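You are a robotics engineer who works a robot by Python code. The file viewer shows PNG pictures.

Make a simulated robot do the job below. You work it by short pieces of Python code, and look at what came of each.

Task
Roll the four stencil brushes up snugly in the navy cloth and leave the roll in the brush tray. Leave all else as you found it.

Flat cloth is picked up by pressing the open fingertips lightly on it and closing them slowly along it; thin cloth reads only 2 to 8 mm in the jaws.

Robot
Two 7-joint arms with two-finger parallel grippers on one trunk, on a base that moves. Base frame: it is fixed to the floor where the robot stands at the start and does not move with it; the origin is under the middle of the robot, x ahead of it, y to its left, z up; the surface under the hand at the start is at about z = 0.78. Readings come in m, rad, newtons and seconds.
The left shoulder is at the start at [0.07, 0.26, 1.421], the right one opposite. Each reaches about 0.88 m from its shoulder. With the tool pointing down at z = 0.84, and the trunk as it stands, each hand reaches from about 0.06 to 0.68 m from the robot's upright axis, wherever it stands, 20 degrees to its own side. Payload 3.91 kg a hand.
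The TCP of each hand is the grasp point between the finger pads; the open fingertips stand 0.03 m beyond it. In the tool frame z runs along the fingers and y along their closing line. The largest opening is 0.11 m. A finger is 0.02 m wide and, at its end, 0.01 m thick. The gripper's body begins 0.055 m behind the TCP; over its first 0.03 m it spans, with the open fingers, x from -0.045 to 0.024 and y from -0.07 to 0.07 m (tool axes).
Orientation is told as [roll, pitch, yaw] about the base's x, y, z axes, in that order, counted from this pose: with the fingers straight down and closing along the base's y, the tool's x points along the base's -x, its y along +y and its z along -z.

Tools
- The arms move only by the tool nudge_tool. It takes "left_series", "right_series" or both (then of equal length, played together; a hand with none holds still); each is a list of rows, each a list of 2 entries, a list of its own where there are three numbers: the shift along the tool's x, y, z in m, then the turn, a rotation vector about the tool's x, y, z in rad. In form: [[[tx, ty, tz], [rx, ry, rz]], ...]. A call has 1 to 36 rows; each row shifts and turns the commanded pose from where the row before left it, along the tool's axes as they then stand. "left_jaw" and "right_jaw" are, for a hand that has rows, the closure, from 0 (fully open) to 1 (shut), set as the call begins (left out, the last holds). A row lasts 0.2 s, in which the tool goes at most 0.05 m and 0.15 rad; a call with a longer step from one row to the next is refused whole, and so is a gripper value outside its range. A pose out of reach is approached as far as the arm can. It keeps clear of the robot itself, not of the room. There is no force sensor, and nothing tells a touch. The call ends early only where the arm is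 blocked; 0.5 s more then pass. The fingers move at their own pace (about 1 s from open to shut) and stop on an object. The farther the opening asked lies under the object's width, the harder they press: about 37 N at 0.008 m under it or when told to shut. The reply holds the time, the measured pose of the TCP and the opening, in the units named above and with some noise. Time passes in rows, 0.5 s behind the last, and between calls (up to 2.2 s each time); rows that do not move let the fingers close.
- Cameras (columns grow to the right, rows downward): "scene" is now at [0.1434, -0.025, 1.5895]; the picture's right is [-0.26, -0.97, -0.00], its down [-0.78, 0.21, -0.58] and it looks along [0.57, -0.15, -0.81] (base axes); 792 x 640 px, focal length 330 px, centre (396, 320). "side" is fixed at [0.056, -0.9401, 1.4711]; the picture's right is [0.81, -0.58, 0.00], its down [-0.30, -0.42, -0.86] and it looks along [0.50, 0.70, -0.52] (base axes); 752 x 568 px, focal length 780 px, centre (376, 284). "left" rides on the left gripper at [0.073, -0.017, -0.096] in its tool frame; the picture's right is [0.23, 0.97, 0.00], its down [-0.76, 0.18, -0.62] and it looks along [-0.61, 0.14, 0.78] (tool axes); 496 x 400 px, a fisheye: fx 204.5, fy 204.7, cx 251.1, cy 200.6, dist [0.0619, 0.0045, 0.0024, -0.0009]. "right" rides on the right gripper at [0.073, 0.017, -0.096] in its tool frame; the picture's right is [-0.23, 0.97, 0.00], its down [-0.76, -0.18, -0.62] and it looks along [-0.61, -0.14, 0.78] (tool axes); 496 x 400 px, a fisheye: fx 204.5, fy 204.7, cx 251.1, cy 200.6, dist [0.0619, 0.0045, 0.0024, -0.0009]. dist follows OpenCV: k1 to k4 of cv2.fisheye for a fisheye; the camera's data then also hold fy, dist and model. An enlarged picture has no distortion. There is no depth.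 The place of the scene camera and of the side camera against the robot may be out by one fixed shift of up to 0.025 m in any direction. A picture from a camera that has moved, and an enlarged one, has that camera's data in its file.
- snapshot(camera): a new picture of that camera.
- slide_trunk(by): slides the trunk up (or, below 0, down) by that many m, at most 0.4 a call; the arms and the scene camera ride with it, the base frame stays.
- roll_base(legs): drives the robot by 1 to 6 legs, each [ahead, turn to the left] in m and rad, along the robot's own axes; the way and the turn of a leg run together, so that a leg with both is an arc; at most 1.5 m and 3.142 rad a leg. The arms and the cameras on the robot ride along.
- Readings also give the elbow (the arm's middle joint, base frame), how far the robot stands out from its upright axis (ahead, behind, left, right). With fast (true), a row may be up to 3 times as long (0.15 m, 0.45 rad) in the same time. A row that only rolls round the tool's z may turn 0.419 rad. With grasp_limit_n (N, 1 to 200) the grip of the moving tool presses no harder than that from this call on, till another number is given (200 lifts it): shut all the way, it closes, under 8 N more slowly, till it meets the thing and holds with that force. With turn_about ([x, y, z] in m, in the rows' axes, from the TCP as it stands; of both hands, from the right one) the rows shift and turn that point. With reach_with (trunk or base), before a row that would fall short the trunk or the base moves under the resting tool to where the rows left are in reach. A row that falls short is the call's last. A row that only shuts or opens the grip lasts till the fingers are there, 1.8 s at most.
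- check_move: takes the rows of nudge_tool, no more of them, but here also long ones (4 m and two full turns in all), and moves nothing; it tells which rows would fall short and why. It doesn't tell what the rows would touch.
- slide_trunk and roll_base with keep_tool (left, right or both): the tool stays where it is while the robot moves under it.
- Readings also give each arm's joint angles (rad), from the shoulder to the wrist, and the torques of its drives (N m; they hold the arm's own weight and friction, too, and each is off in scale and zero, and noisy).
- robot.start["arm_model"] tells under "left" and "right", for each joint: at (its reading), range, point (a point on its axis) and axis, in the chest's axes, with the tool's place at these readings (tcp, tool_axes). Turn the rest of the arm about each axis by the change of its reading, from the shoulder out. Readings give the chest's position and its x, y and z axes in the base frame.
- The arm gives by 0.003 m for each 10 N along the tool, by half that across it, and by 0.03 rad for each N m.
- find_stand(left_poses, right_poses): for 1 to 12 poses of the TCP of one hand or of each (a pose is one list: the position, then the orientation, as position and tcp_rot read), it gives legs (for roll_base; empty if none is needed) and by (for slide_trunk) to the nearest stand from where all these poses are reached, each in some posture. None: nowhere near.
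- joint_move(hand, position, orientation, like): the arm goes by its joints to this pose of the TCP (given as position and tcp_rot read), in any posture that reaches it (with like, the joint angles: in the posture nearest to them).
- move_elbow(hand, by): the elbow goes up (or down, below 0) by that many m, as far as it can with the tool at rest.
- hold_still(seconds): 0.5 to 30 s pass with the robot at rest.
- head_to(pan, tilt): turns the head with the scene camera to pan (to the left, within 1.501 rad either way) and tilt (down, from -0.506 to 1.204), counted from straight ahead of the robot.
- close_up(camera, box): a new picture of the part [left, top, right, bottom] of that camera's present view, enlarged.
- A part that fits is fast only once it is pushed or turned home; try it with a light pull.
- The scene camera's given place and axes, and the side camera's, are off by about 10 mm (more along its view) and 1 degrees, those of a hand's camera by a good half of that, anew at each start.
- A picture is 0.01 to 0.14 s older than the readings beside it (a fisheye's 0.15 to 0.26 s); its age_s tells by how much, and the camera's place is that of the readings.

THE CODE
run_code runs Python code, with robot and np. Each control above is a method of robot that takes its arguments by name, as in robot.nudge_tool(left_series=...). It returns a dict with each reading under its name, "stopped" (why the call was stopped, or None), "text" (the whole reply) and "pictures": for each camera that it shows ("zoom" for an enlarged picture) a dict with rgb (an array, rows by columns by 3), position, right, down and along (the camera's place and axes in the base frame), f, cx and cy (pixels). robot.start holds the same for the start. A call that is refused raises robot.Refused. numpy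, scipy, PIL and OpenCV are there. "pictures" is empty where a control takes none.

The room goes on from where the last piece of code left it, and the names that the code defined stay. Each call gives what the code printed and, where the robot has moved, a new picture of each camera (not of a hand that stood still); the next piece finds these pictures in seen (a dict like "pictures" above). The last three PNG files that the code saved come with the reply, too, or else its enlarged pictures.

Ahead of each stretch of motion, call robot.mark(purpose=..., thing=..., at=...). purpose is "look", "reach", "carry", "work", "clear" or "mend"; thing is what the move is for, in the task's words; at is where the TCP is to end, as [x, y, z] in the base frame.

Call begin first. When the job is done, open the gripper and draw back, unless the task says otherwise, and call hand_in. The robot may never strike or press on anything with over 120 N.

Request:
begin()

```text
The code runs in /workdir/runs/start0.
t: 0.0
left_position: [0.6038, 0.1903, 1.0003]
left_tcp_rot: [0.001, -0.001, 0.001]
left_width: 0.1102
left_joint angles: [0.593, -0.12, 0.075, 1.281, -0.449, -1.901, 0.433]
left_joint torques: [19.85, -1.98, -1.21, 7.85, -0.05, -0.07, -0.13]
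left_elbow: [0.3069, 0.2166, 1.1264]
right_position: [0.4728, -0.288, 0.9908]
right_tcp_rot: [0.002, 0.0, 0.0]
right_width: 0.1103
right_joint angles: [1.175, 0.707, -1.536, 1.724, -1.391, -0.33, 2.553]
right_joint torques: [17.21, 2.45, 5.33, 3.08, -0.02, 0.04, 0.1]
right_elbow: [0.3536, -0.4823, 1.3025]
trunk travel left (down, up): [-0.931, 0.009]
robot x, y, heading: [-0.0047, 0.0029, 0.004]
stands out: [0.655, 0.284, 0.323, 0.552]
chest position: [-0.0001, 0.0, 1.4208]
chest axes: [[1.0, 0.0, -0.0002], [0.0, 1.0, 0.0001], [0.0002, -0.0001, 1.0]]
head pan, tilt: [-0.26, 0.946]
at 0 s; pictures: scene, right, left, side
```

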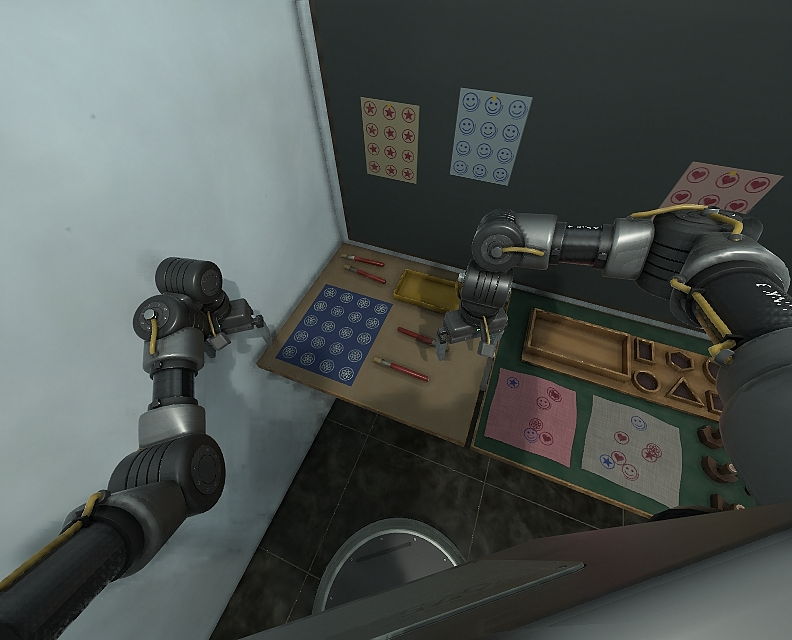

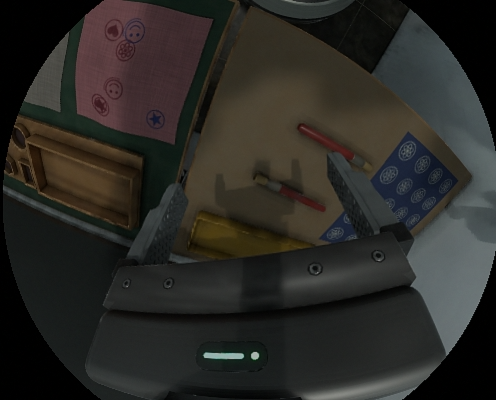

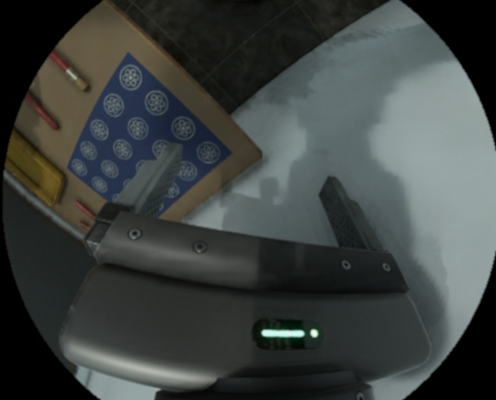

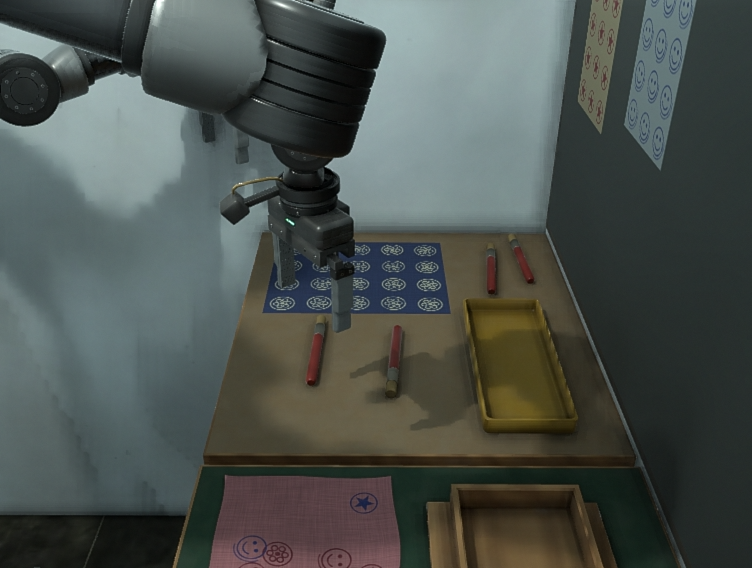

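```python
import numpy as np, cv2
from PIL import Image
print(robot.start.keys())
for k,v in robot.start['pictures'].items():
    print(k,{a:(b if a!='rgb' else b.shape) for a,b in v.items()})
print(robot.start['arm_model'])
z1=robot.close_up(camera='scene',box=[250,220,510,460])
z2=robot.close_up(camera='side',box=[190,210,650,480])
for z in (z1,z2):
    print(z['text'])
    print({a:(b if a!='rgb' else b.shape) for a,b in z['pictures']['zoom'].items()})
```

```text
dict_keys(['stopped', 'text', 't', 'left_position', 'left_tcp_rot', 'left_width', 'left_joint angles', 'left_joint torques', 'left_elbow', 'right_position', 'right_tcp_rot', 'right_width', 'right_joint angles', 'right_joint torques', 'right_elbow', 'trunk travel left (down, up)', 'robot x, y, heading', 'stands out', 'chest position', 'chest axes', 'head pan, tilt', 'pictures', 'arm_model'])
scene {'position': array([ 0.1434, -0.025 ,  1.5895]), 'right': array([-2.577e-01, -9.662e-01, -1.000e-04]), 'down': array([-0.7836,  0.209 , -0.585 ]), 'along': array([ 0.5653, -0.1507, -0.811 ]), 'f': 330.1, 'cx': 396.0, 'cy': 320.0, 'age_s': 0.034, 'rgb': (640, 792, 3)}
right {'position': array([ 0.4005, -0.2704,  1.0858]), 'right': array([ 0.2281,  0.9737, -0.001 ]), 'down': array([ 0.7613, -0.1777,  0.6236]), 'along': array([ 0.607 , -0.1429, -0.7817]), 'f': 204.5, 'cx': 251.1, 'cy': 200.6, 'fy': 204.7, 'dist': array([ 0.0619,  0.0045,  0.0024, -0.0009]), 'model': 'fisheye', 'age_s': 0.169, 'rgb': (400, 496, 3)}
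left {'position': array([0.532 , 0.1725, 1.096 ]), 'right': array([-2.270e-01,  9.739e-01, -5.000e-04]), 'down': array([0.762 , 0.1778, 0.6228]), 'along': array([ 0.6066,  0.141 , -0.7824]), 'f': 204.5, 'cx': 251.1, 'cy': 200.6, 'fy': 204.7, 'dist': array([ 0.0619,  0.0045,  0.0024, -0.0009]), 'model': 'fisheye', 'age_s': 0.16, 'rgb': (400, 496, 3)}
side {'position': array([ 0.056 , -0.9401,  1.4711]), 'right': array([ 0.8134, -0.5817,  0.    ]), 'down': array([-0.3015, -0.4216, -0.8552]), 'along': array([ 0.4975,  0.6956, -0.5183]), 'f': 780.3, 'cx': 376.0, 'cy': 284.0, 'age_s': 0.078, 'rgb': (568, 752, 3)}
{'left': {'at': [0.59411, -0.12078, 0.07453, 1.28072, -0.44907, -1.90136, 0.43319], 'range': [[-1.15192, 2.96706], [-0.40143, 2.56563], [-2.56563, 2.56563], [0.03491, 2.51327], [-1.46608, 1.46608], [-2.00713, 2.00713], [-3.00197, 3.00197]], 'point': [[0.0697, 0.1879, 0.0001], [0.0697, 0.2603, 0.0001], [0.1328, 0.2466, -0.0933], [0.3058, 0.217, -0.2941], [0.5367, 0.2212, -0.2555], [0.6033, 0.1904, -0.2303], [0.6033, 0.1904, -0.2853]], 'axis': [[0.0, -1.0, 0.0001], [0.8285, 0.0001, 0.5599], [-0.5559, 0.1206, 0.8225], [-0.0055, -0.9899, 0.1414], [-0.2948, 0.1367, 0.9457], [-0.4197, -0.9076, 0.0003], [-0.0003, 0.0005, 1.0]], 'slides': [False, False, False, False, False, False, False], 'tcp': [0.6033, 0.1903, -0.4203], 'tool_axes': [[-1.0, 0.0001, -0.0003], [0.0001, 1.0, -0.0005], [0.0003, -0.0005, -1.0]]}, 'right': {'at': [1.17426, 0.70738, -1.53519, 1.72508, -1.3905, -0.32917, 2.55359], 'range': [[-1.15192, 2.96706], [-0.40143, 2.56563], [-2.56563, 2.56563], [0.03491, 2.51327], [-1.46608, 1.46608], [-2.00713, 2.00713], [-3.00197, 3.00197]], 'point': [[0.0697, -0.1876, 0.0001], [0.0697, -0.26, 0.0001], [0.1493, -0.3338, -0.0332], [0.354, -0.4824, -0.1176], [0.494, -0.3013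, -0.1672], [0.4731, -0.2874, -0.2405], [0.4731, -0.2874, -0.2955]], 'axis': [[0.0, -1.0, 0.0001], [-0.386, -0.0001, -0.9225], [0.7011, -0.6499, -0.2933], [0.3645, -0.0269, 0.9308], [0.787, -0.5254, -0.3233], [0.5551, 0.8318, -0.0006], [-0.0003, -0.0005, -1.0]], 'slides': [False, False, False, False, False, False, False], 'tcp': [0.473, -0.2875, -0.4305], 'tool_axes': [[-1.0, 0.0004, 0.0003], [0.0004, 1.0, -0.0005], [-0.0003, -0.0005, -1.0]]}}
2.67 times; it has an f, cx and cy of its own
{'position': array([ 0.1434, -0.025 ,  1.5895]), 'right': array([-2.577e-01, -9.662e-01, -1.000e-04]), 'down': array([-0.7836,  0.209 , -0.585 ]), 'along': array([ 0.5653, -0.1507, -0.811 ]), 'f': 880.3, 'cx': 438.7, 'cy': 266.7, 'age_s': 0.034, 'rgb': (640, 792, 3)}
1.63 times; it has an f, cx and cy of its own
{'position': array([ 0.056 , -0.9401,  1.4711]), 'right': array([ 0.8134, -0.5817,  0.    ]), 'down': array([-0.3015, -0.4216, -0.8552]), 'along': array([ 0.4975,  0.6956, -0.5183]), 'f': 1275.6, 'cx': 304.1, 'cy': 184.3, 'age_s': 0.078, 'rgb': (568, 752, 3)}
at 0 s; pictures: 002_zoom.png, 003_zoom.png
```

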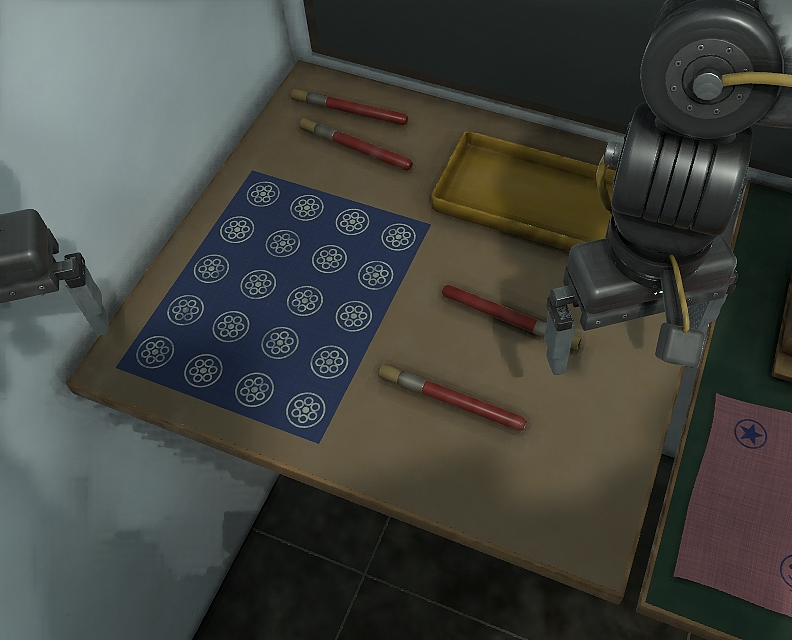

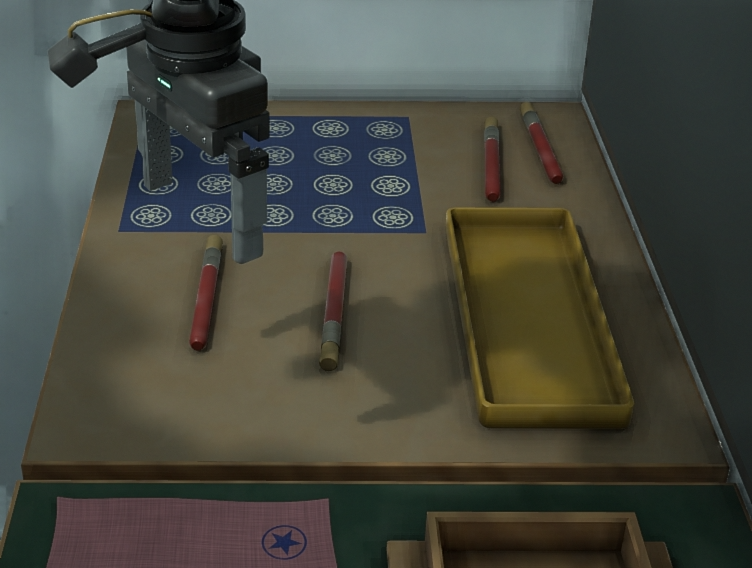

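```python
def ray(c,u,v):
    if c.get('model')=='fisheye':
        K=np.array([[c['f'],0,c['cx']],[0,c['fy'],c['cy']],[0,0,1.]])
        p=cv2.fisheye.undistortPoints(np.array([[[u,v]]],float),K,np.array(c['dist'],float))[0,0]
        x,y=p
    else:
        x=(u-c['cx'])/c['f']; y=(v-c['cy'])/c['f']
    d=np.array(c['along'])+x*np.array(c['right'])+y*np.array(c['down'])
    return np.array(c['position']),d/np.linalg.norm(d)
def onz(c,u,v,z):
    p,d=ray(c,u,v); return p+d*(z-p[2])/d[2]
def tri(*obs):
    A=np.zeros((3,3));b=np.zeros(3);R=[]
    for c,u,v in obs:
        p,d=ray(c,u,v);M=np.eye(3)-np.outer(d,d);A+=M;b+=M@p;R.append((p,M))
    X=np.linalg.solve(A,b)
    return X,[float(np.linalg.norm(M@(X-p))) for p,M in R]
def proj(c,X):
    d=np.array(X)-np.array(c['position'])
    q=np.array([d@c['right'],d@c['down'],d@c['along']])
    if c.get('model')=='fisheye':
        K=np.array([[c['f'],0,c['cx']],[0,c['fy'],c['cy']],[0,0,1.]])
        return cv2.fisheye.distortPoints(np.array([[q[:2]/q[2]]]),K,np.array(c['dist'],float))[0,0]
    return np.array([c['cx']+c['f']*q[0]/q[2],c['cy']+c['f']*q[1]/q[2]])
np.set_printoptions(precision=4,suppress=True)
A=z1['pictures']['zoom'];B=z2['pictures']['zoom']
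pts={'cl_nearR':((320,443),(119.5,232)),'cl_farR':((431,224),(426,233)),'cl_farL':((251,171),(409,117)),
'tab_nearR':((623,597),(23,465)),'tab_nearL':((68,383),(118,100)),'tab_farL':((299,61),(581,101)),
'b1_butt':((526,425),(199,347)),'b1_tip':((380,371),(214,239)),
'b2_butt':((444,290),(339,255)),'b3_butt':((412,166),(494,198)),'b3_tip':((301,123),(491,120)),'b4_butt':((408,120),(559,180)),'b4_tip':((292,94),(526,105))}
for k,(a,b) in pts.items():
    X,e=tri((A,*a),(B,*b)); print(k,X,np.round(e,4),onz(A,*a,0.78),onz(B,*b,0.78))
```

```text
cl_nearR [ 0.5128 -0.006   0.8005] [0.0066 0.0066] [ 0.5299 -0.0063  0.78  ] [0.5188 0.0194 0.78  ]
cl_farR [ 0.7489 -0.1776  0.7999] [0.0044 0.0044] [ 0.7698 -0.1826  0.78  ] [ 0.7631 -0.1575  0.78  ]
cl_farL [0.8817 0.0098 0.8023] [0.0035 0.0035] [0.9075 0.0103 0.78  ] [0.9035 0.0385 0.78  ]
tab_nearR [ 0.305  -0.2364  0.7919] [0.0065 0.0065] [ 0.3141 -0.2407  0.78  ] [ 0.3024 -0.225   0.78  ]
tab_nearL [0.6366 0.2242 0.8089] [0.0068 0.0068] [0.6631 0.2336 0.78  ] [0.6528 0.2696 0.78  ]
tab_farL [ 1.0592 -0.0784  0.8047] [0.0019 0.0019] [ 1.091  -0.0805  0.78  ] [ 1.0928 -0.0481  0.78  ]
b1_butt [ 0.4801 -0.2032  0.8025] [0.0054 0.0054] [ 0.4958 -0.2096  0.78  ] [ 0.4878 -0.1803  0.78  ]
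b1_tip [ 0.5726 -0.0788  0.8078] [0.0049 0.0049] [ 0.5937 -0.0816  0.78  ] [ 0.5879 -0.0452  0.78  ]
b2_butt [ 0.6526 -0.167   0.8066] [0.0044 0.0044] [ 0.6752 -0.1729  0.78  ] [ 0.6706 -0.1383  0.78  ]
b3_butt [ 0.8359 -0.1769  0.8069] [0.0034 0.0034] [ 0.8644 -0.1831  0.78  ] [ 0.8622 -0.1481  0.78  ]
b3_tip [ 0.9375 -0.0611  0.8114] [0.0026 0.0026] [ 0.9733 -0.0631  0.78  ] [ 0.975  -0.0215  0.78  ]
b4_butt [ 0.9118 -0.1905  0.8076] [0.003 0.003] [ 0.9431 -0.1973  0.78  ] [ 0.9424 -0.1614  0.78  ]
b4_tip [ 0.9915 -0.0589  0.8119] [0.002 0.002] [ 1.0294 -0.0607  0.78  ] [ 1.0333 -0.018   0.78  ]
at 0 s; pictures: none, as the robot has not moved
```

```python
z3=robot.close_up(camera='left',box=[0,30,270,250])
z4=robot.close_up(camera='right',box=[230,70,490,280])
for z in (z3,z4):
    print(z['text'])
    print({a:(b if a!='rgb' else b.shape) for a,b in z['pictures']['zoom'].items()})
```

```text
0.57 times; it has an f, cx and cy of its own
{'position': array([0.532 , 0.1725, 1.096 ]), 'right': array([-0.227 ,  0.9739, -0.0005]), 'down': array([0.762 , 0.1778, 0.6228]), 'along': array([ 0.6066,  0.141 , -0.7824]), 'f': 115.6, 'cx': 247.8, 'cy': 247.8, 'age_s': 0.16, 'rgb': (496, 496, 3)}
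0.57 times; it has an f, cx and cy of its own
{'position': array([ 0.4005, -0.2704,  1.0858]), 'right': array([ 0.2281,  0.9737, -0.001 ]), 'down': array([ 0.7613, -0.1777,  0.6236]), 'along': array([ 0.607 , -0.1429, -0.7817]), 'f': 115.6, 'cx': 247.8, 'cy': 247.8, 'age_s': 0.169, 'rgb': (496, 496, 3)}
at 0 s; pictures: 004_zoom.png, 005_zoom.png
```

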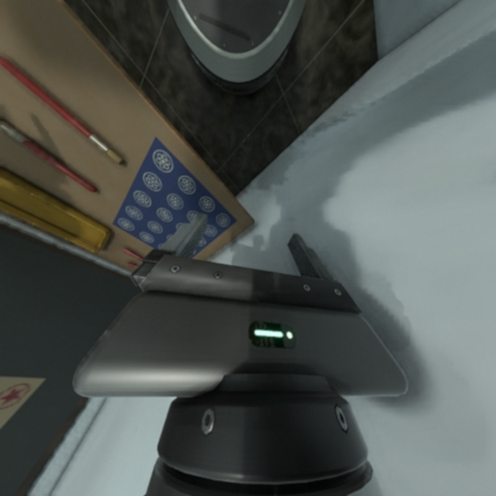

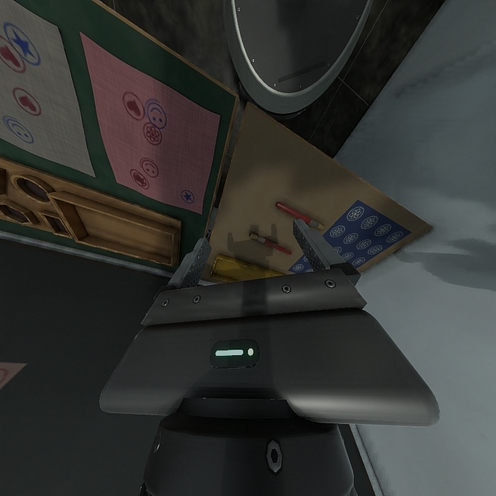

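```python
S=robot.start['pictures']
def crop(c,box,k,name):
    im=Image.fromarray(c['rgb']).crop(box); im=im.resize((im.width*k,im.height*k),Image.BICUBIC)
    a=np.array(im).astype(float); a=np.clip(255*(a/255)**0.7,0,255).astype(np.uint8)
    Image.fromarray(a).save(name)
crop(S['left'],(20,20,280,240),4,'l.png')
crop(S['right'],(230,90,490,270),4,'r.png')
z5=robot.close_up(camera='left',box=[90,40,190,140])
print(z5['text']);print({a:(b if a!='rgb' else b.shape) for a,b in z5['pictures']['zoom'].items()})
Image.fromarray(z5['pictures']['zoom']['rgb']).save('z5.png')
```

```text
2.75 times; it has an f, cx and cy of its own
{'position': array([0.532 , 0.1725, 1.096 ]), 'right': array([-0.227 ,  0.9739, -0.0005]), 'down': array([0.762 , 0.1778, 0.6228]), 'along': array([ 0.6066,  0.141 , -0.7824]), 'f': 562.6, 'cx': 672.5, 'cy': 670.2, 'age_s': 0.16, 'rgb': (496, 496, 3)}
at 0 s; pictures: l.png, r.png, z5.png
```

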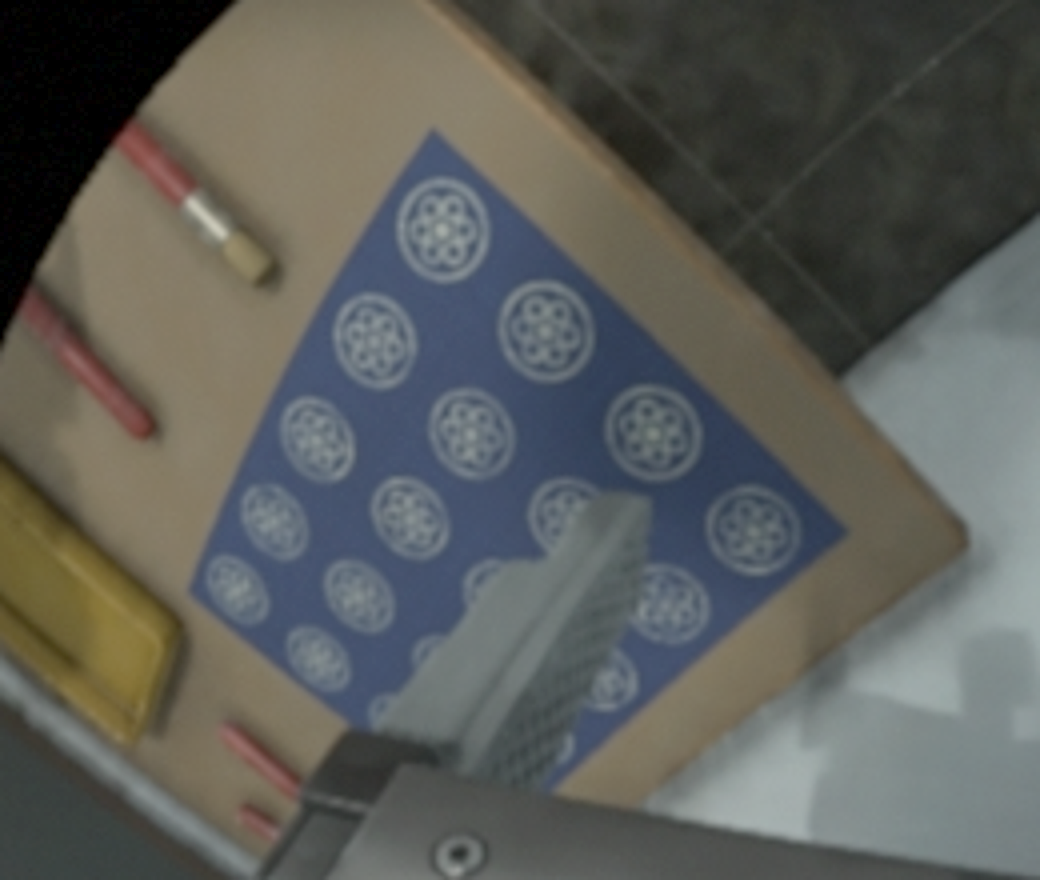

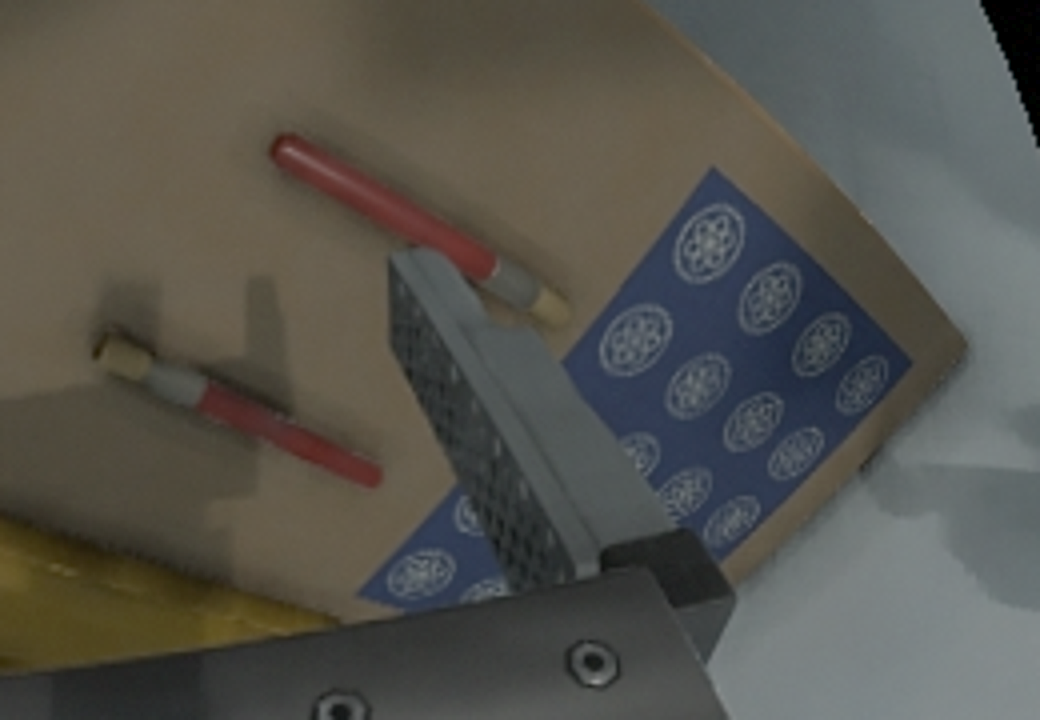

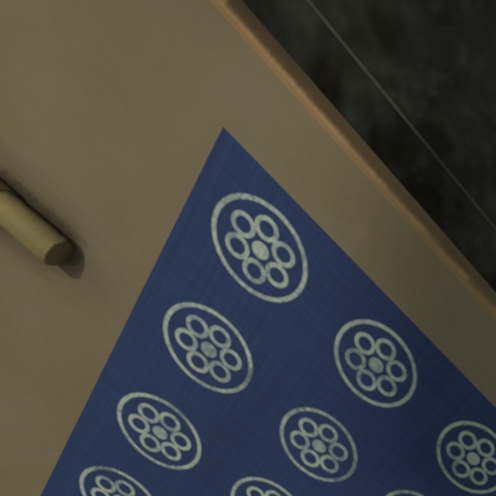

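```python
L=S['left'];Rr=S['right']
lp=lambda u,v:(L,20+u/4-0.5+0.125,20+v/4-0.5+0.125)
rp=lambda u,v:(Rr,230+u/4-0.5+0.125,90+v/4-0.5+0.125)
hp={'cl_nearR':((434,128),(714,166)),'cl_nearL':((848,532),(913,362)),'cl_farR':((189,591),(357,595)),'f11':((442,230),(709,243)),'f12':((546,331),(770,298)),'f13':((653,433),(821,344)),'f14':((753,530),(862,384)),'f21':((374,341),(636,340)),'f51':((237,590),(421,574)),'tab_nearL':((968,535),(968,345)),'b2_butt':((148,432),(379,477))}
for k,(a,b) in hp.items():
    X,e=tri(lp(*a),rp(*b)); print(k,X,np.round(e,4),onz(*lp(*a),0.78),onz(*rp(*b),0.78))
```

```text
cl_nearR [ 0.547  -0.0154  0.7758] [0.0029 0.0029] [ 0.5441 -0.0117  0.78  ] [ 0.5479 -0.0192  0.78  ]
cl_nearL [0.6877 0.1731 0.7782] [0.0029 0.0029] [0.6837 0.1739 0.78  ] [0.6896 0.1714 0.78  ]
cl_farR [ 0.7864 -0.1956  0.7746] [0.0032 0.0032] [ 0.7783 -0.186   0.78  ] [ 0.7846 -0.1971  0.78  ]
f11 [ 0.5867 -0.0108  0.7754] [0.003 0.003] [ 0.5831 -0.0068  0.78  ] [ 0.5872 -0.0147  0.78  ]
f12 [0.6237 0.0368 0.7762] [0.0033 0.0033] [0.6193 0.0398 0.78  ] [0.6248 0.0332 0.78  ]
f13 [0.6603 0.0853 0.7765] [0.0033 0.0033] [0.6555 0.0875 0.78  ] [0.6614 0.082  0.78  ]
f14 [0.6963 0.1324 0.7772] [0.0035 0.0035] [0.6912 0.1339 0.78  ] [0.6981 0.1298 0.78  ]
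f21 [ 0.6357 -0.0452  0.7753] [0.0031 0.0031] [ 0.6311 -0.0402  0.78  ] [ 0.6359 -0.0484  0.78  ]
f51 [ 0.7792 -0.1564  0.7745] [0.0027 0.0027] [ 0.7717 -0.1482  0.78  ] [ 0.7766 -0.1583  0.78  ]
tab_nearL [0.6797 0.2224 0.7794] [0.0055 0.0055] [0.6737 0.2236 0.78  ] [0.6859 0.223  0.78  ]
b2_butt [ 0.6864 -0.1856  0.7833] [0.0028 0.0028] [ 0.685  -0.1866  0.78  ] [ 0.6932 -0.1849  0.78  ]
at 0 s; pictures: none, as the robot has not moved
```

```python
import time,os
print(os.cpu_count())
zs1=robot.close_up(camera='scene',box=[270,270,410,395])['pictures']['zoom']
zs2=robot.close_up(camera='scene',box=[330,235,470,350])['pictures']['zoom']
zd1=robot.close_up(camera='side',box=[250,220,560,400])['pictures']['zoom']
def save(c,name,g=0.75):
    a=c['rgb'].astype(float); Image.fromarray(np.clip(255*(a/255)**g,0,255).astype(np.uint8)).save(name)
save(zs1,'a.png');save(zs2,'b.png');save(zd1,'c.png')
```

```text
2
at 0 s; pictures: a.png, b.png, c.png
```

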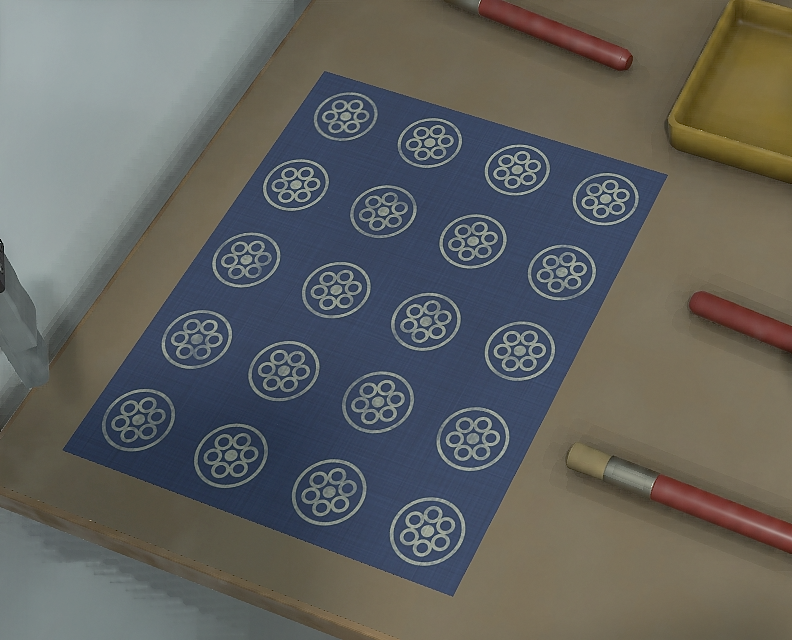

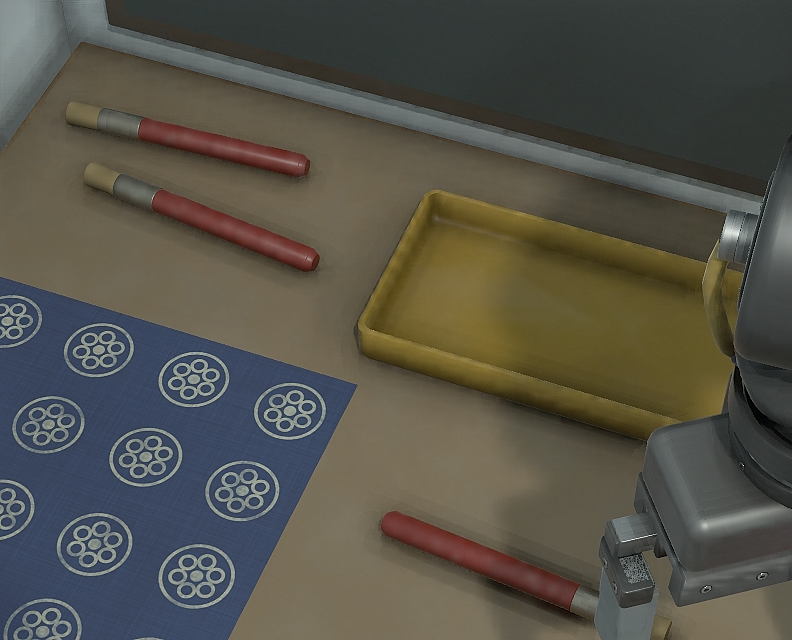

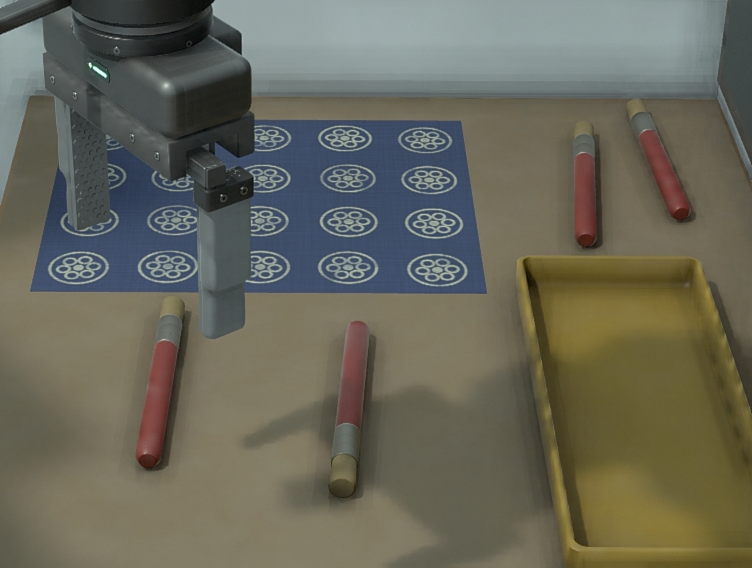

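```python
zf1=robot.close_up(camera='side',box=[255,240,380,340])['pictures']['zoom']
zf2=robot.close_up(camera='scene',box=[400,280,530,385])['pictures']['zoom']
zf3=robot.close_up(camera='scene',box=[180,270,310,375])['pictures']['zoom']
from scipy.spatial.transform import Rotation as Rot
R0=np.diag([-1.,1,-1])
def toolR(rpy): return Rot.from_euler('xyz',rpy).as_matrix()@R0
def tips(r,h):
    p=np.array(r[h+'_position']);R=toolR(r[h+'_tcp_rot']);w=r[h+'_width']
    out={}
    for s in(-1,1):
        for sx in(-1,1):
            for k,o in enumerate((0,0.01)):
                out[(s,sx,k)]=p+R@np.array([sx*0.01,s*(w/2+o),0.03])
    return out
def overlay(c,P,name,g=0.75,col=(255,0,0)):
    a=np.clip(255*(c['rgb']/255.)**g,0,255).astype(np.uint8).copy()
    for X in P:
        q=proj(c,X); cv2.circle(a,(int(round(q[0])),int(round(q[1]))),2,col,-1)
    Image.fromarray(a).save(name)
overlay(zf1,tips(robot.start,'right').values(),'a.png')
overlay(zf2,tips(robot.start,'right').values(),'b.png')
overlay(zf3,tips(robot.start,'left').values(),'c.png')
for c,h in((zf1,'right'),(zf2,'right'),(zf3,'left')):
    print({k:np.round(proj(c,X),1) for k,X in tips(robot.start,h).items()})
```

```text
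{(-1, -1, 0): array([707.7, 528.7]), (-1, -1, 1): array([736.8, 552.1]), (-1, 1, 0): array([626. , 562.1]), (-1, 1, 1): array([654.8, 586.1]), (1, -1, 0): array([414.2, 293.1]), (1, -1, 1): array([389.9, 273.5]), (1, 1, 0): array([336. , 321.4]), (1, 1, 1): array([311.9, 301.4])}
{(-1, -1, 0): array([565.5, 338.8]), (-1, -1, 1): array([590.2, 333. ]), (-1, 1, 0): array([588.6, 382.9]), (-1, 1, 1): array([613.6, 377. ]), (1, -1, 0): array([286.7, 403.9]), (1, -1, 1): array([260.7, 409.9]), (1, 1, 0): array([305.9, 450.1]), (1, 1, 1): array([279.6, 456.3])}
{(-1, -1, 0): array([569.9, 378. ]), (-1, -1, 1): array([597.4, 372.2]), (-1, 1, 0): array([572.6, 422.1]), (-1, 1, 1): array([600.6, 416.2]), (1, -1, 0): array([258.3, 443.4]), (1, -1, 1): array([229.3, 449.5]), (1, 1, 0): array([256.2, 489.7]), (1, 1, 1): array([226.7, 495.9])}
at 0 s; pictures: a.png, b.png, c.png
```

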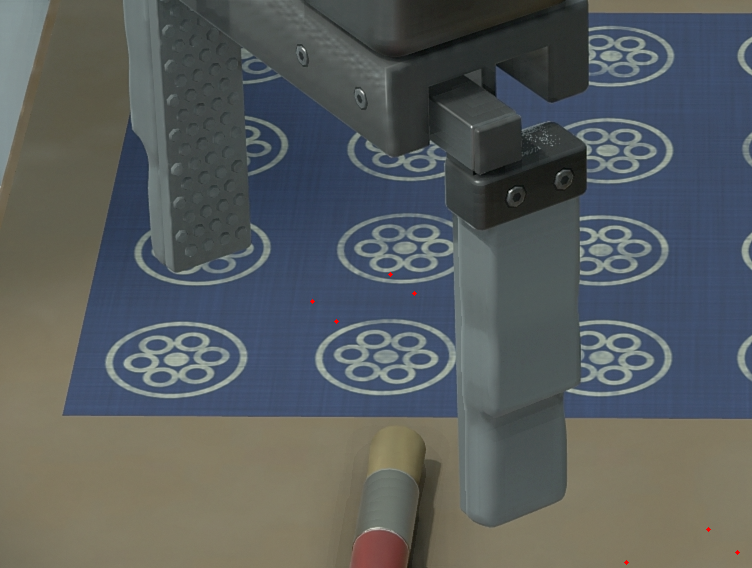

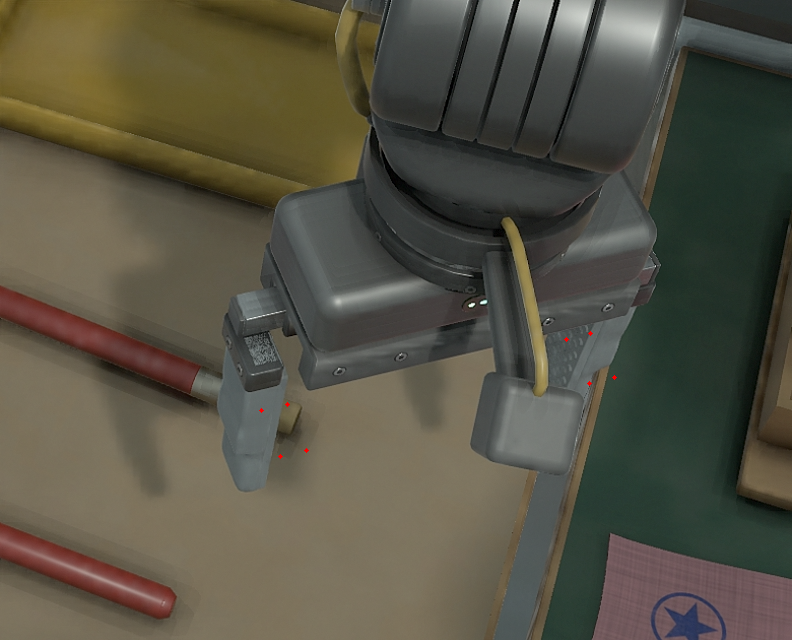

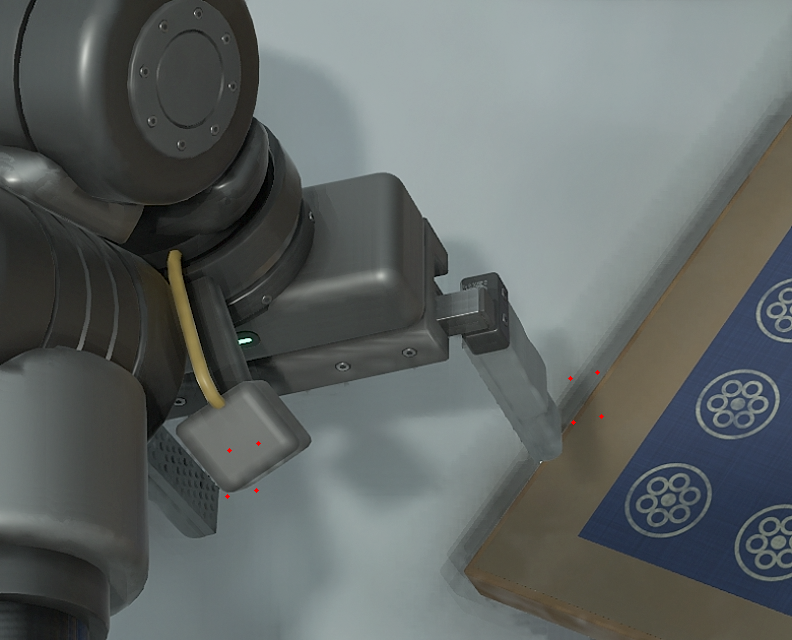

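```python
from scipy.optimize import least_squares
def corr(c,d):
    """apply camera-frame correction d=(shift3 in cam axes, rot3 in cam axes)"""
    M=np.array([c['right'],c['down'],c['along']]).T
    U,_,Vt=np.linalg.svd(M);M=U@Vt
    o=dict(c);o['position']=np.array(c['position'])+M@d[:3]
    M2=M@Rot.from_rotvec(d[3:]).as_matrix()
    o['right'],o['down'],o['along']=M2.T
    return o
obs=[] # cam name, pic, key, uv, sigma px
fa=[[(427,531),(329,492),(231,455),(138,419)],[(472,439),(377,402),(283,370),(196,339)],[(519,350),(426,321),(336,290),(246,259)],[(562,272),(473,241),(383,211),(295,184)],[(605,198),(517,169),(430,142),(345,116)]]
for i in range(5):
    for j in range(4): obs.append(('scene',zs1,(i,j),fa[i][j],1))
for k,uv in dict(nR=(453,597),nL=(63,451),fR=(668,175),fL=(324,71)).items(): obs.append(('scene',zs1,k,uv,1))
for k,uv in {(0,0):(79,267),(1,0):(168,266),(3,0):(348,267),(4,0):(437,269),(3,1):(348,221),(4,1):(433,222),(3,2):(348,178),(4,2):(429,180),(3,3):(345,138),(4,3):(425,139),'nR':(30,292),'fR':(487,294),'fL':(461,121)}.items(): obs.append(('side',zd1,k,uv,1))
for k,uv in {'nR':(434,128),'nL':(848,532),'fR':(189,591),(0,0):(442,230),(0,1):(546,331),(0,2):(653,433),(0,3):(753,530),(1,0):(374,341),(2,0):(318,439),(3,0):(274,521),(4,0):(237,590),(1,1):(471,433),(2,1):(410,517),(3,1):(359,597),(4,1):(319,659),(1,3):(668,603)}.items(): obs.append(('left',L,k,lp(*uv)[1:],0.5))
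for k,uv in {'nR':(714,166),'nL':(913,362),'fR':(357,595),(0,0):(709,243),(0,1):(770,298),(0,2):(821,344),(0,3):(862,384),(1,0):(636,340),(1,1):(698,385),(1,2):(753,421),(1,3):(796,453),(4,0):(421,574),(2,3):(731,520)}.items(): obs.append(('right',Rr,k,rp(*uv)[1:],0.5))
tr=tips(robot.start,'right');tl=tips(robot.start,'left')
fix=[('side',zf1,tr[(1,1,0)],(173,275),4),('side',zf1,tr[(1,-1,0)],(251,247),4),('side',zf1,tr[(-1,1,1)],(488,531),4),('side',zf1,tr[(-1,-1,1)],(567,497),4),
('scene',zf2,tr[(1,1,0)],(265,487),3),('scene',zf2,tr[(1,1,1)],(239,493),3),('scene',zf3,tl[(-1,1,0)],(532,463),3),('scene',zf3,tl[(-1,1,1)],(560,457),3),('scene',zf3,tl[(1,1,0)],(217,533),3),('scene',zf3,tl[(1,1,1)],(189,539),3),
('left',L,tl[(-1,1,0)],lp(652,494)[1:],1.5),('left',L,tl[(1,1,0)],(328,176),1.5),('right',Rr,tr[(1,1,0)],rp(388,253)[1:],1.5),('right',Rr,tr[(-1,1,0)],(179,183),1.5)]
keys=sorted({o[2] for o in obs},key=str)
cams=['scene','side','left','right']
x0=np.concatenate([np.zeros(24),[0.777]]+[onz(zs1,*[o[3] for o in obs if o[2]==k][0],0.78)[:2] for k in keys])
def res(x):
    D={n:x[6*i:6*i+6] for i,n in enumerate(cams)};z=x[24];P={k:np.r_[x[25+2*i:27+2*i],z] for i,k in enumerate(keys)}
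    r=[]
    for n,c,k,uv,s in obs: r+=list((proj(corr(c,D[n]),P[k])-uv)/s)
    for n,c,X,uv,s in fix: r+=list((proj(corr(c,D[n]),X)-uv)/s)
    for n in cams:
        sp,sr=(0.018,0.015) if n in('scene','side') else (0.004,0.008)
        r+=list(D[n][:3]/sp)+list(D[n][3:]/sr)
    return np.array(r)
sol=least_squares(res,x0,x_scale=0.01)
x=sol.x;CD={n:x[6*i:6*i+6].copy() for i,n in enumerate(cams)}
cov=np.linalg.inv(sol.jac.T@sol.jac)
print(CD,x[24],np.sqrt(cov[24,24]),np.sqrt((sol.fun**2).mean()))
print(np.round(sol.fun[2*len(obs):],1))
PK={k:x[25+2*i:27+2*i] for i,k in enumerate(keys)}
for k in('nR','nL','fR','fL'):print(k,PK[k])
print(np.linalg.norm(PK['nR']-PK['nL']),np.linalg.norm(PK['fR']-PK['fL']),np.linalg.norm(PK['nR']-PK['fR']),np.linalg.norm(PK['nL']-PK['fL']))
d=PK['fR']-PK['nR']+PK['fL']-PK['nL'];print(np.arctan2(d[1],d[0]))
d=PK['nL']-PK['nR']+PK['fL']-PK['fR'];print(np.arctan2(d[1],d[0])-np.pi/2)
```

```text
{'scene': array([ 0.0213, -0.0141,  0.0032, -0.0013, -0.0089,  0.0061]), 'side': array([ 0.018 ,  0.0072, -0.0066, -0.0037,  0.0183,  0.0042]), 'left': array([-0.0016,  0.0024, -0.0057,  0.0044, -0.0006, -0.0027]), 'right': array([-0.0014, -0.0045, -0.005 , -0.0039, -0.0015, -0.0039])} 0.7789909395947746 0.0014640820282384884 0.44981834375392515
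[ 0.3 -0.4  0.4 -0.5 -0.8  0.1  0.1  0.2  0.8 -0.1  0.6  0.   0.1  0.1
  0.1  0.1 -0.3  0.2 -0.7  0.3 -0.2  0.7 -0.7 -0.6  0.1  0.2  0.4 -0.5
  1.2 -0.8  0.2 -0.1 -0.6  0.4  1.   0.4 -0.4 -0.2  1.2  0.3 -0.4  0.6
 -1.4  0.6 -0.1 -0.3 -0.3 -1.1 -1.2 -0.5 -0.2 -0.5]
nR [ 0.5414 -0.0198]
nL [0.6834 0.172 ]
fR [ 0.7824 -0.1984]
fL [ 0.9249 -0.0059]
0.23865215654396119 0.23948938848546397 0.29999775567199416 0.2999565074476682
-0.6364296582013014
-0.6371633247916094
at 0 s; pictures: none, as the robot has not moved
```

```python
ZT=0.779;TH=-0.6368
U=np.array([np.cos(TH),np.sin(TH),0]);V=np.array([-np.sin(TH),np.cos(TH),0]);Z=np.array([0,0,1.])
O=np.r_[(PK['nR']+PK['nL'])/2,ZT]
MT=np.array([U,V,Z]).T
def W(u,v,h): return O+MT@np.array([u,v,h])
def T(X): return MT.T@(np.array(X)-O)
cs=lambda c:corr(c,CD['scene']);cd=lambda c:corr(c,CD['side']);cl=lambda c:corr(c,CD['left']);cr=lambda c:corr(c,CD['right'])
def t2(*o):
    X,e=tri(*o);return np.r_[T(X),max(e)]
print('robot',T([0,0,0]))
for k,(a,b) in pts.items(): print(k,t2((cs(A),*a),(cd(B),*b)))
print('b3 ferrule/handle',t2((cs(zs2),157,200),(cd(zd1),585,158)),'butt',t2((cs(zs2),314,261),(cd(zd1),586,240)))
print('b4 ferrule/handle',t2((cs(zs2),141,128),(cd(zd1),648,137)),'butt',t2((cs(zs2),305,167),(cd(zd1),681,213)))
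for n,c,uv in [('b3tip',zs2,(86,173)),('b3butt',zs2,(315,261)),('b4tip',zs2,(68,112)),('b4butt',zs2,(306,167)),('b2butt',zs2,(384,522)),('b2fer',zs2,(577,599)),('b1tip',zs1,(569,455)),('b1butt',A,(524,424))]:
    print(n,T(onz(cs(c),*uv,ZT+0.008)))
for n,uv in [('b1butt',(149,461)),('b1tip',(173,303)),('b2tip',(342,488)),('b2butt',(358,327)),('b3butt',(586,240)),('b3tip',(584,127)),('b4butt',(681,213)),('b4tip',(635,105))]:
    print(n,T(onz(cd(zd1),*uv,ZT+0.008)))
print('tray nearL rim',t2((cs(zs2),357,326),(cd(zd1),516,256)),'farL rim',t2((cs(zs2),429,188),(cd(zd1),700,256)))
for uv in[(478,405),(634,405),(446,208),(571,208)]: print(T(onz(cd(B),*uv,ZT+0.022)))
# diameters
for uv in[(136,455),(163,455),(153,345),(178,345),(161,315),(183,315),(329,478),(357,478),(345,330),(369,330)]: print(uv,T(onz(cd(zd1),*uv,ZT+0.008)))
```

```text
robot [-0.4471 -0.4254 -0.779 ]
cl_nearR [ 0.0012 -0.1203  0.0005  0.    ]
cl_farR [ 0.3001 -0.1199  0.0006  0.0002]
cl_farL [ 0.3007  0.1223 -0.0025  0.0005]
tab_nearR [-0.0336 -0.4396 -0.0006  0.0001]
tab_nearL [-0.034   0.1558  0.0006  0.0002]
tab_farL [0.5026 0.1574 0.0001 0.0011]
b1_butt [ 0.0914 -0.3063  0.0072  0.0002]
b1_tip [ 0.0944 -0.1453  0.0089  0.0007]
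b2_butt [ 0.2134 -0.1704  0.0085  0.0004]
b3_butt [ 0.3726 -0.0656  0.0068  0.0003]
b3_tip [0.3896 0.096  0.008  0.0009]
b4_butt [ 0.4444 -0.0302  0.0068  0.0004]
b4_tip [0.4339 0.1317 0.0079 0.0013]
b3 ferrule/handle [0.3845 0.0453 0.0084 0.0011] butt [ 0.3723 -0.0632  0.0068  0.0003]
b4 ferrule/handle [0.4371 0.0817 0.0071 0.    ] butt [ 0.4429 -0.0277  0.0067  0.0002]
b3tip [0.3885 0.0956 0.008 ]
b3butt [ 0.3719 -0.0641  0.008 ]
b4tip [0.4328 0.1307 0.008 ]
b4butt [ 0.4418 -0.0289  0.008 ]
b2butt [ 0.2129 -0.1701  0.008 ]
b2fer [ 0.2041 -0.2805  0.008 ]
b1tip [ 0.0946 -0.1445  0.008 ]
b1butt [ 0.0912 -0.3042  0.008 ]
b1butt [ 0.0911 -0.3058  0.008 ]
b1tip [ 0.0954 -0.1442  0.008 ]
b2tip [ 0.2009 -0.3293  0.008 ]
b2butt [ 0.214  -0.1705  0.008 ]
b3butt [ 0.3717 -0.0655  0.008 ]
b3tip [0.3908 0.0951 0.008 ]
b4butt [ 0.4426 -0.0295  0.008 ]
b4tip [0.4346 0.1308 0.008 ]
tray nearL rim [ 0.3192 -0.1124  0.0256  0.0011] farL rim [ 0.4389 -0.1107  0.0234  0.0009]
[ 0.3165 -0.3953  0.022 ]
[ 0.4389 -0.3947  0.022 ]
[ 0.3192 -0.1082  0.022 ]
[ 0.4414 -0.1073  0.022 ]
(136, 455) [ 0.0833 -0.3004  0.008 ]
(163, 455) [ 0.0988 -0.3003  0.008 ]
(153, 345) [ 0.0857 -0.1911  0.008 ]
(178, 345) [ 0.1013 -0.191   0.008 ]
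(161, 315) [ 0.0886 -0.1579  0.008 ]
(183, 315) [ 0.1026 -0.1578  0.008 ]
(329, 478) [ 0.1938 -0.3205  0.008 ]
(357, 478) [ 0.2096 -0.3204  0.008 ]
(345, 330) [ 0.2057 -0.1739  0.008 ]
(369, 330) [ 0.2208 -0.1738  0.008 ]
at 0 s; pictures: none, as the robot has not moved
```

```python
zb=robot.close_up(camera='side',box=[295,305,425,405])['pictures']['zoom'];save(zb,'a.png')
zc=robot.close_up(camera='scene',box=[360,310,450,390])['pictures']['zoom'];save(zc,'b.png')
ze=robot.close_up(camera='scene',box=[220,340,620,640])['pictures']['zoom'];save(ze,'c.png',0.55)
```

```text
at 0 s; pictures: a.png, b.png, c.png
```

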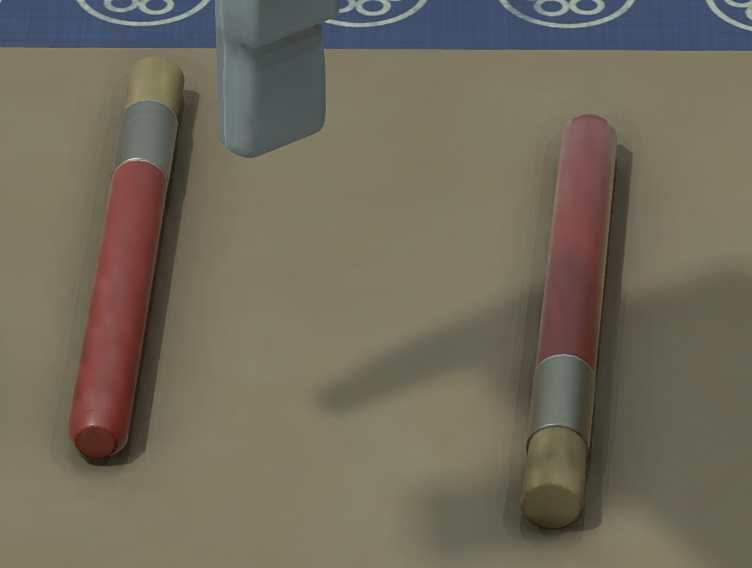

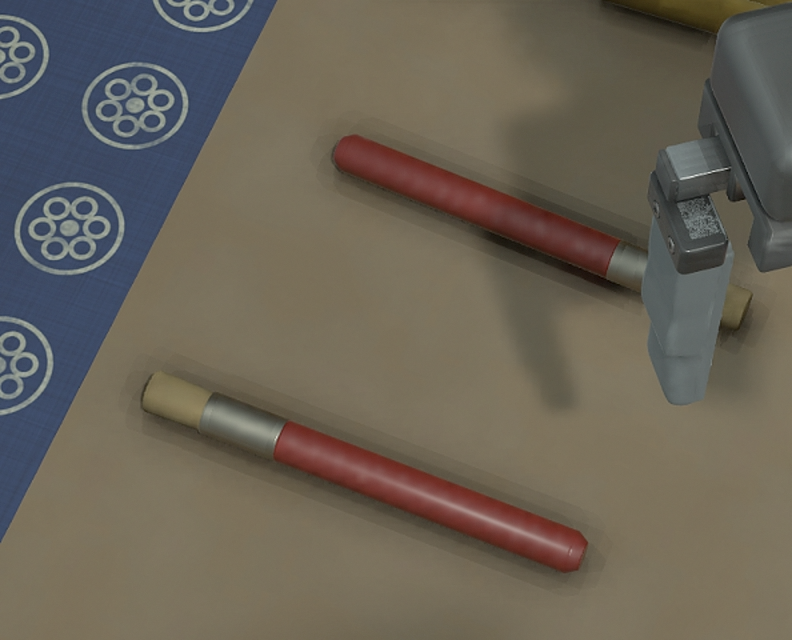

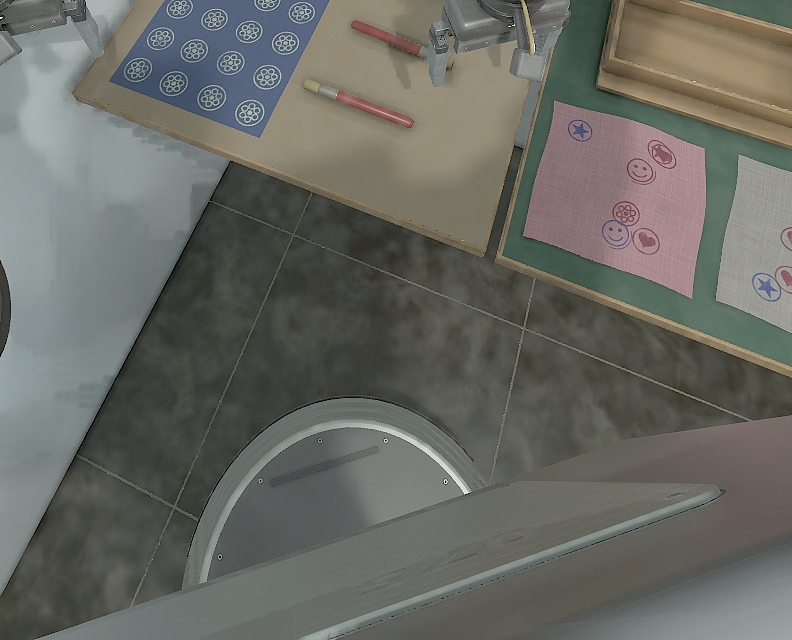

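```python
for uv in[(230,160),(80,452),(0,597)]: print('wall/floor',T(onz(cs(ze),*uv,0)))
sc=cs(S['scene']);sd=cd(S['side'])
print('poster',t2((sc,416,184),(sd,602,133)),t2((sc,508,185),(sd,660,169)))
print('base rim',[T(onz(cs(ze),*uv,0.2)) for uv in[(350,397),(182,590),(487,484)]])
AM=robot.start['arm_model']
def fk(h,q,full=False):
    m=AM[h];R=np.eye(3);t=np.zeros(3);P=[];Ax=[]
    for i in range(7):
        a=np.array(m['axis'][i]);a=a/np.linalg.norm(a);p=np.array(m['point'][i])
        P.append(R@p+t);Ax.append(R@a)
        Ri=Rot.from_rotvec(a*(q[i]-m['at'][i])).as_matrix()
        t=t+R@(p-Ri@p);R=R@Ri
    p=R@np.array(m['tcp'])+t;Rt=R@np.array(m['tool_axes']).T
    return (p,Rt,np.array(P),np.array(Ax)) if full else (p,Rt)
for h in('left','right'):
    p,Rt,P,Ax=fk(h,np.zeros(7),True);print(h,p,Rt,P,Ax,sep='\n')
```

```text
wall/floor [ 0.2007  0.1685 -0.779 ]
wall/floor [-0.4653  0.1614 -0.779 ]
wall/floor [-0.7039  0.1684 -0.779 ]
poster [ 0.4949 -0.1152  0.3004  0.0017] [ 0.4932 -0.3532  0.3489  0.0001]
base rim [array([-0.1907, -0.3199, -0.579 ]), array([-0.5378, -0.1669, -0.579 ]), array([-0.2243, -0.5865, -0.579 ])]
left
[ 0.0698  0.2602 -0.878 ]
[[-1.      0.0001  0.0002]
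 [ 0.0001  1.     -0.0001]
 [-0.0002 -0.0001 -1.    ]]
[[ 0.0697  0.1879  0.0001]
 [ 0.0697  0.2603  0.0001]
 [ 0.0697  0.2603 -0.1134]
 [ 0.1007  0.2603 -0.3783]
 [ 0.0698  0.2602 -0.6104]
 [ 0.0698  0.2602 -0.688 ]
 [ 0.0698  0.2602 -0.743 ]]
[[ 0.     -1.      0.0001]
 [ 1.      0.      0.0002]
 [-0.0002  0.0001  1.    ]
 [ 0.0001 -1.      0.0001]
 [ 1.      0.0001  0.0001]
 [ 0.     -1.      0.0001]
 [-0.0002  0.0001  1.    ]]
right
[ 0.0698 -0.2603 -0.8779]
[[-1.     -0.0002  0.0002]
 [-0.0002  1.     -0.0002]
 [-0.0002 -0.0002 -1.    ]]
[[ 0.0697 -0.1876  0.0001]
 [ 0.0697 -0.26    0.0001]
 [ 0.0697 -0.26   -0.1134]
 [ 0.1008 -0.2601 -0.3783]
 [ 0.0698 -0.2601 -0.6104]
 [ 0.0699 -0.2602 -0.6879]
 [ 0.0699 -0.2602 -0.7429]]
[[ 0.     -1.      0.0001]
 [-1.     -0.     -0.0002]
 [ 0.0002 -0.0002 -1.    ]
 [ 0.0001 -1.      0.0001]
 [-1.     -0.0002 -0.0003]
 [ 0.0002 -1.      0.0002]
 [ 0.0002 -0.0002 -1.    ]]
at 0 s; pictures: none, as the robot has not moved
```

```python
import shutil,importlib.util
print([ (n,shutil.which(n)) for n in('gcc','cc','clang')],[ (n,importlib.util.find_spec(n) is not None) for n in('numba','matplotlib')])
zg=robot.close_up(camera='side',box=[180,0,480,340])['pictures']['zoom']
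zh=robot.close_up(camera='scene',box=[410,190,620,370])['pictures']['zoom']
def boxdraw(c,p,R,boxes,name,g=0.7):
    a=np.clip(255*(c['rgb']/255.)**g,0,255).astype(np.uint8).copy()
    for (x0,x1,y0,y1,z0,z1),col in boxes:
        C=[(x,y,z) for x in(x0,x1) for y in(y0,y1) for z in(z0,z1)]
        Q=[tuple(np.round(proj(c,p+R@np.array(k))).astype(int)) for k in C]
        for i in range(8):
            for b in(1,2,4):
                if not i&b: cv2.line(a,Q[i],Q[i|b],col,1,cv2.LINE_AA)
    Image.fromarray(a).save(name)
p=np.array(robot.start['right_position']);R=toolR(robot.start['right_tcp_rot'])
bx=[((-0.045,0.024,-0.06,0.06,-0.1,-0.055),(255,0,0)),((-0.01,0.01,-0.065,-0.055,-0.05,0.03),(0,255,0)),((0.058,0.09,0.0,0.035,-0.12,-0.085),(255,255,0)),((-0.045,0.045,-0.045,0.045,-0.235,-0.145),(0,255,255))]
boxdraw(cd(zg),p,R,bx,'a.png');boxdraw(cs(zh),p,R,bx,'b.png')
```

```text
[('gcc', None), ('cc', None), ('clang', None)] [('numba', False), ('matplotlib', False)]
at 0 s; pictures: a.png, b.png
```

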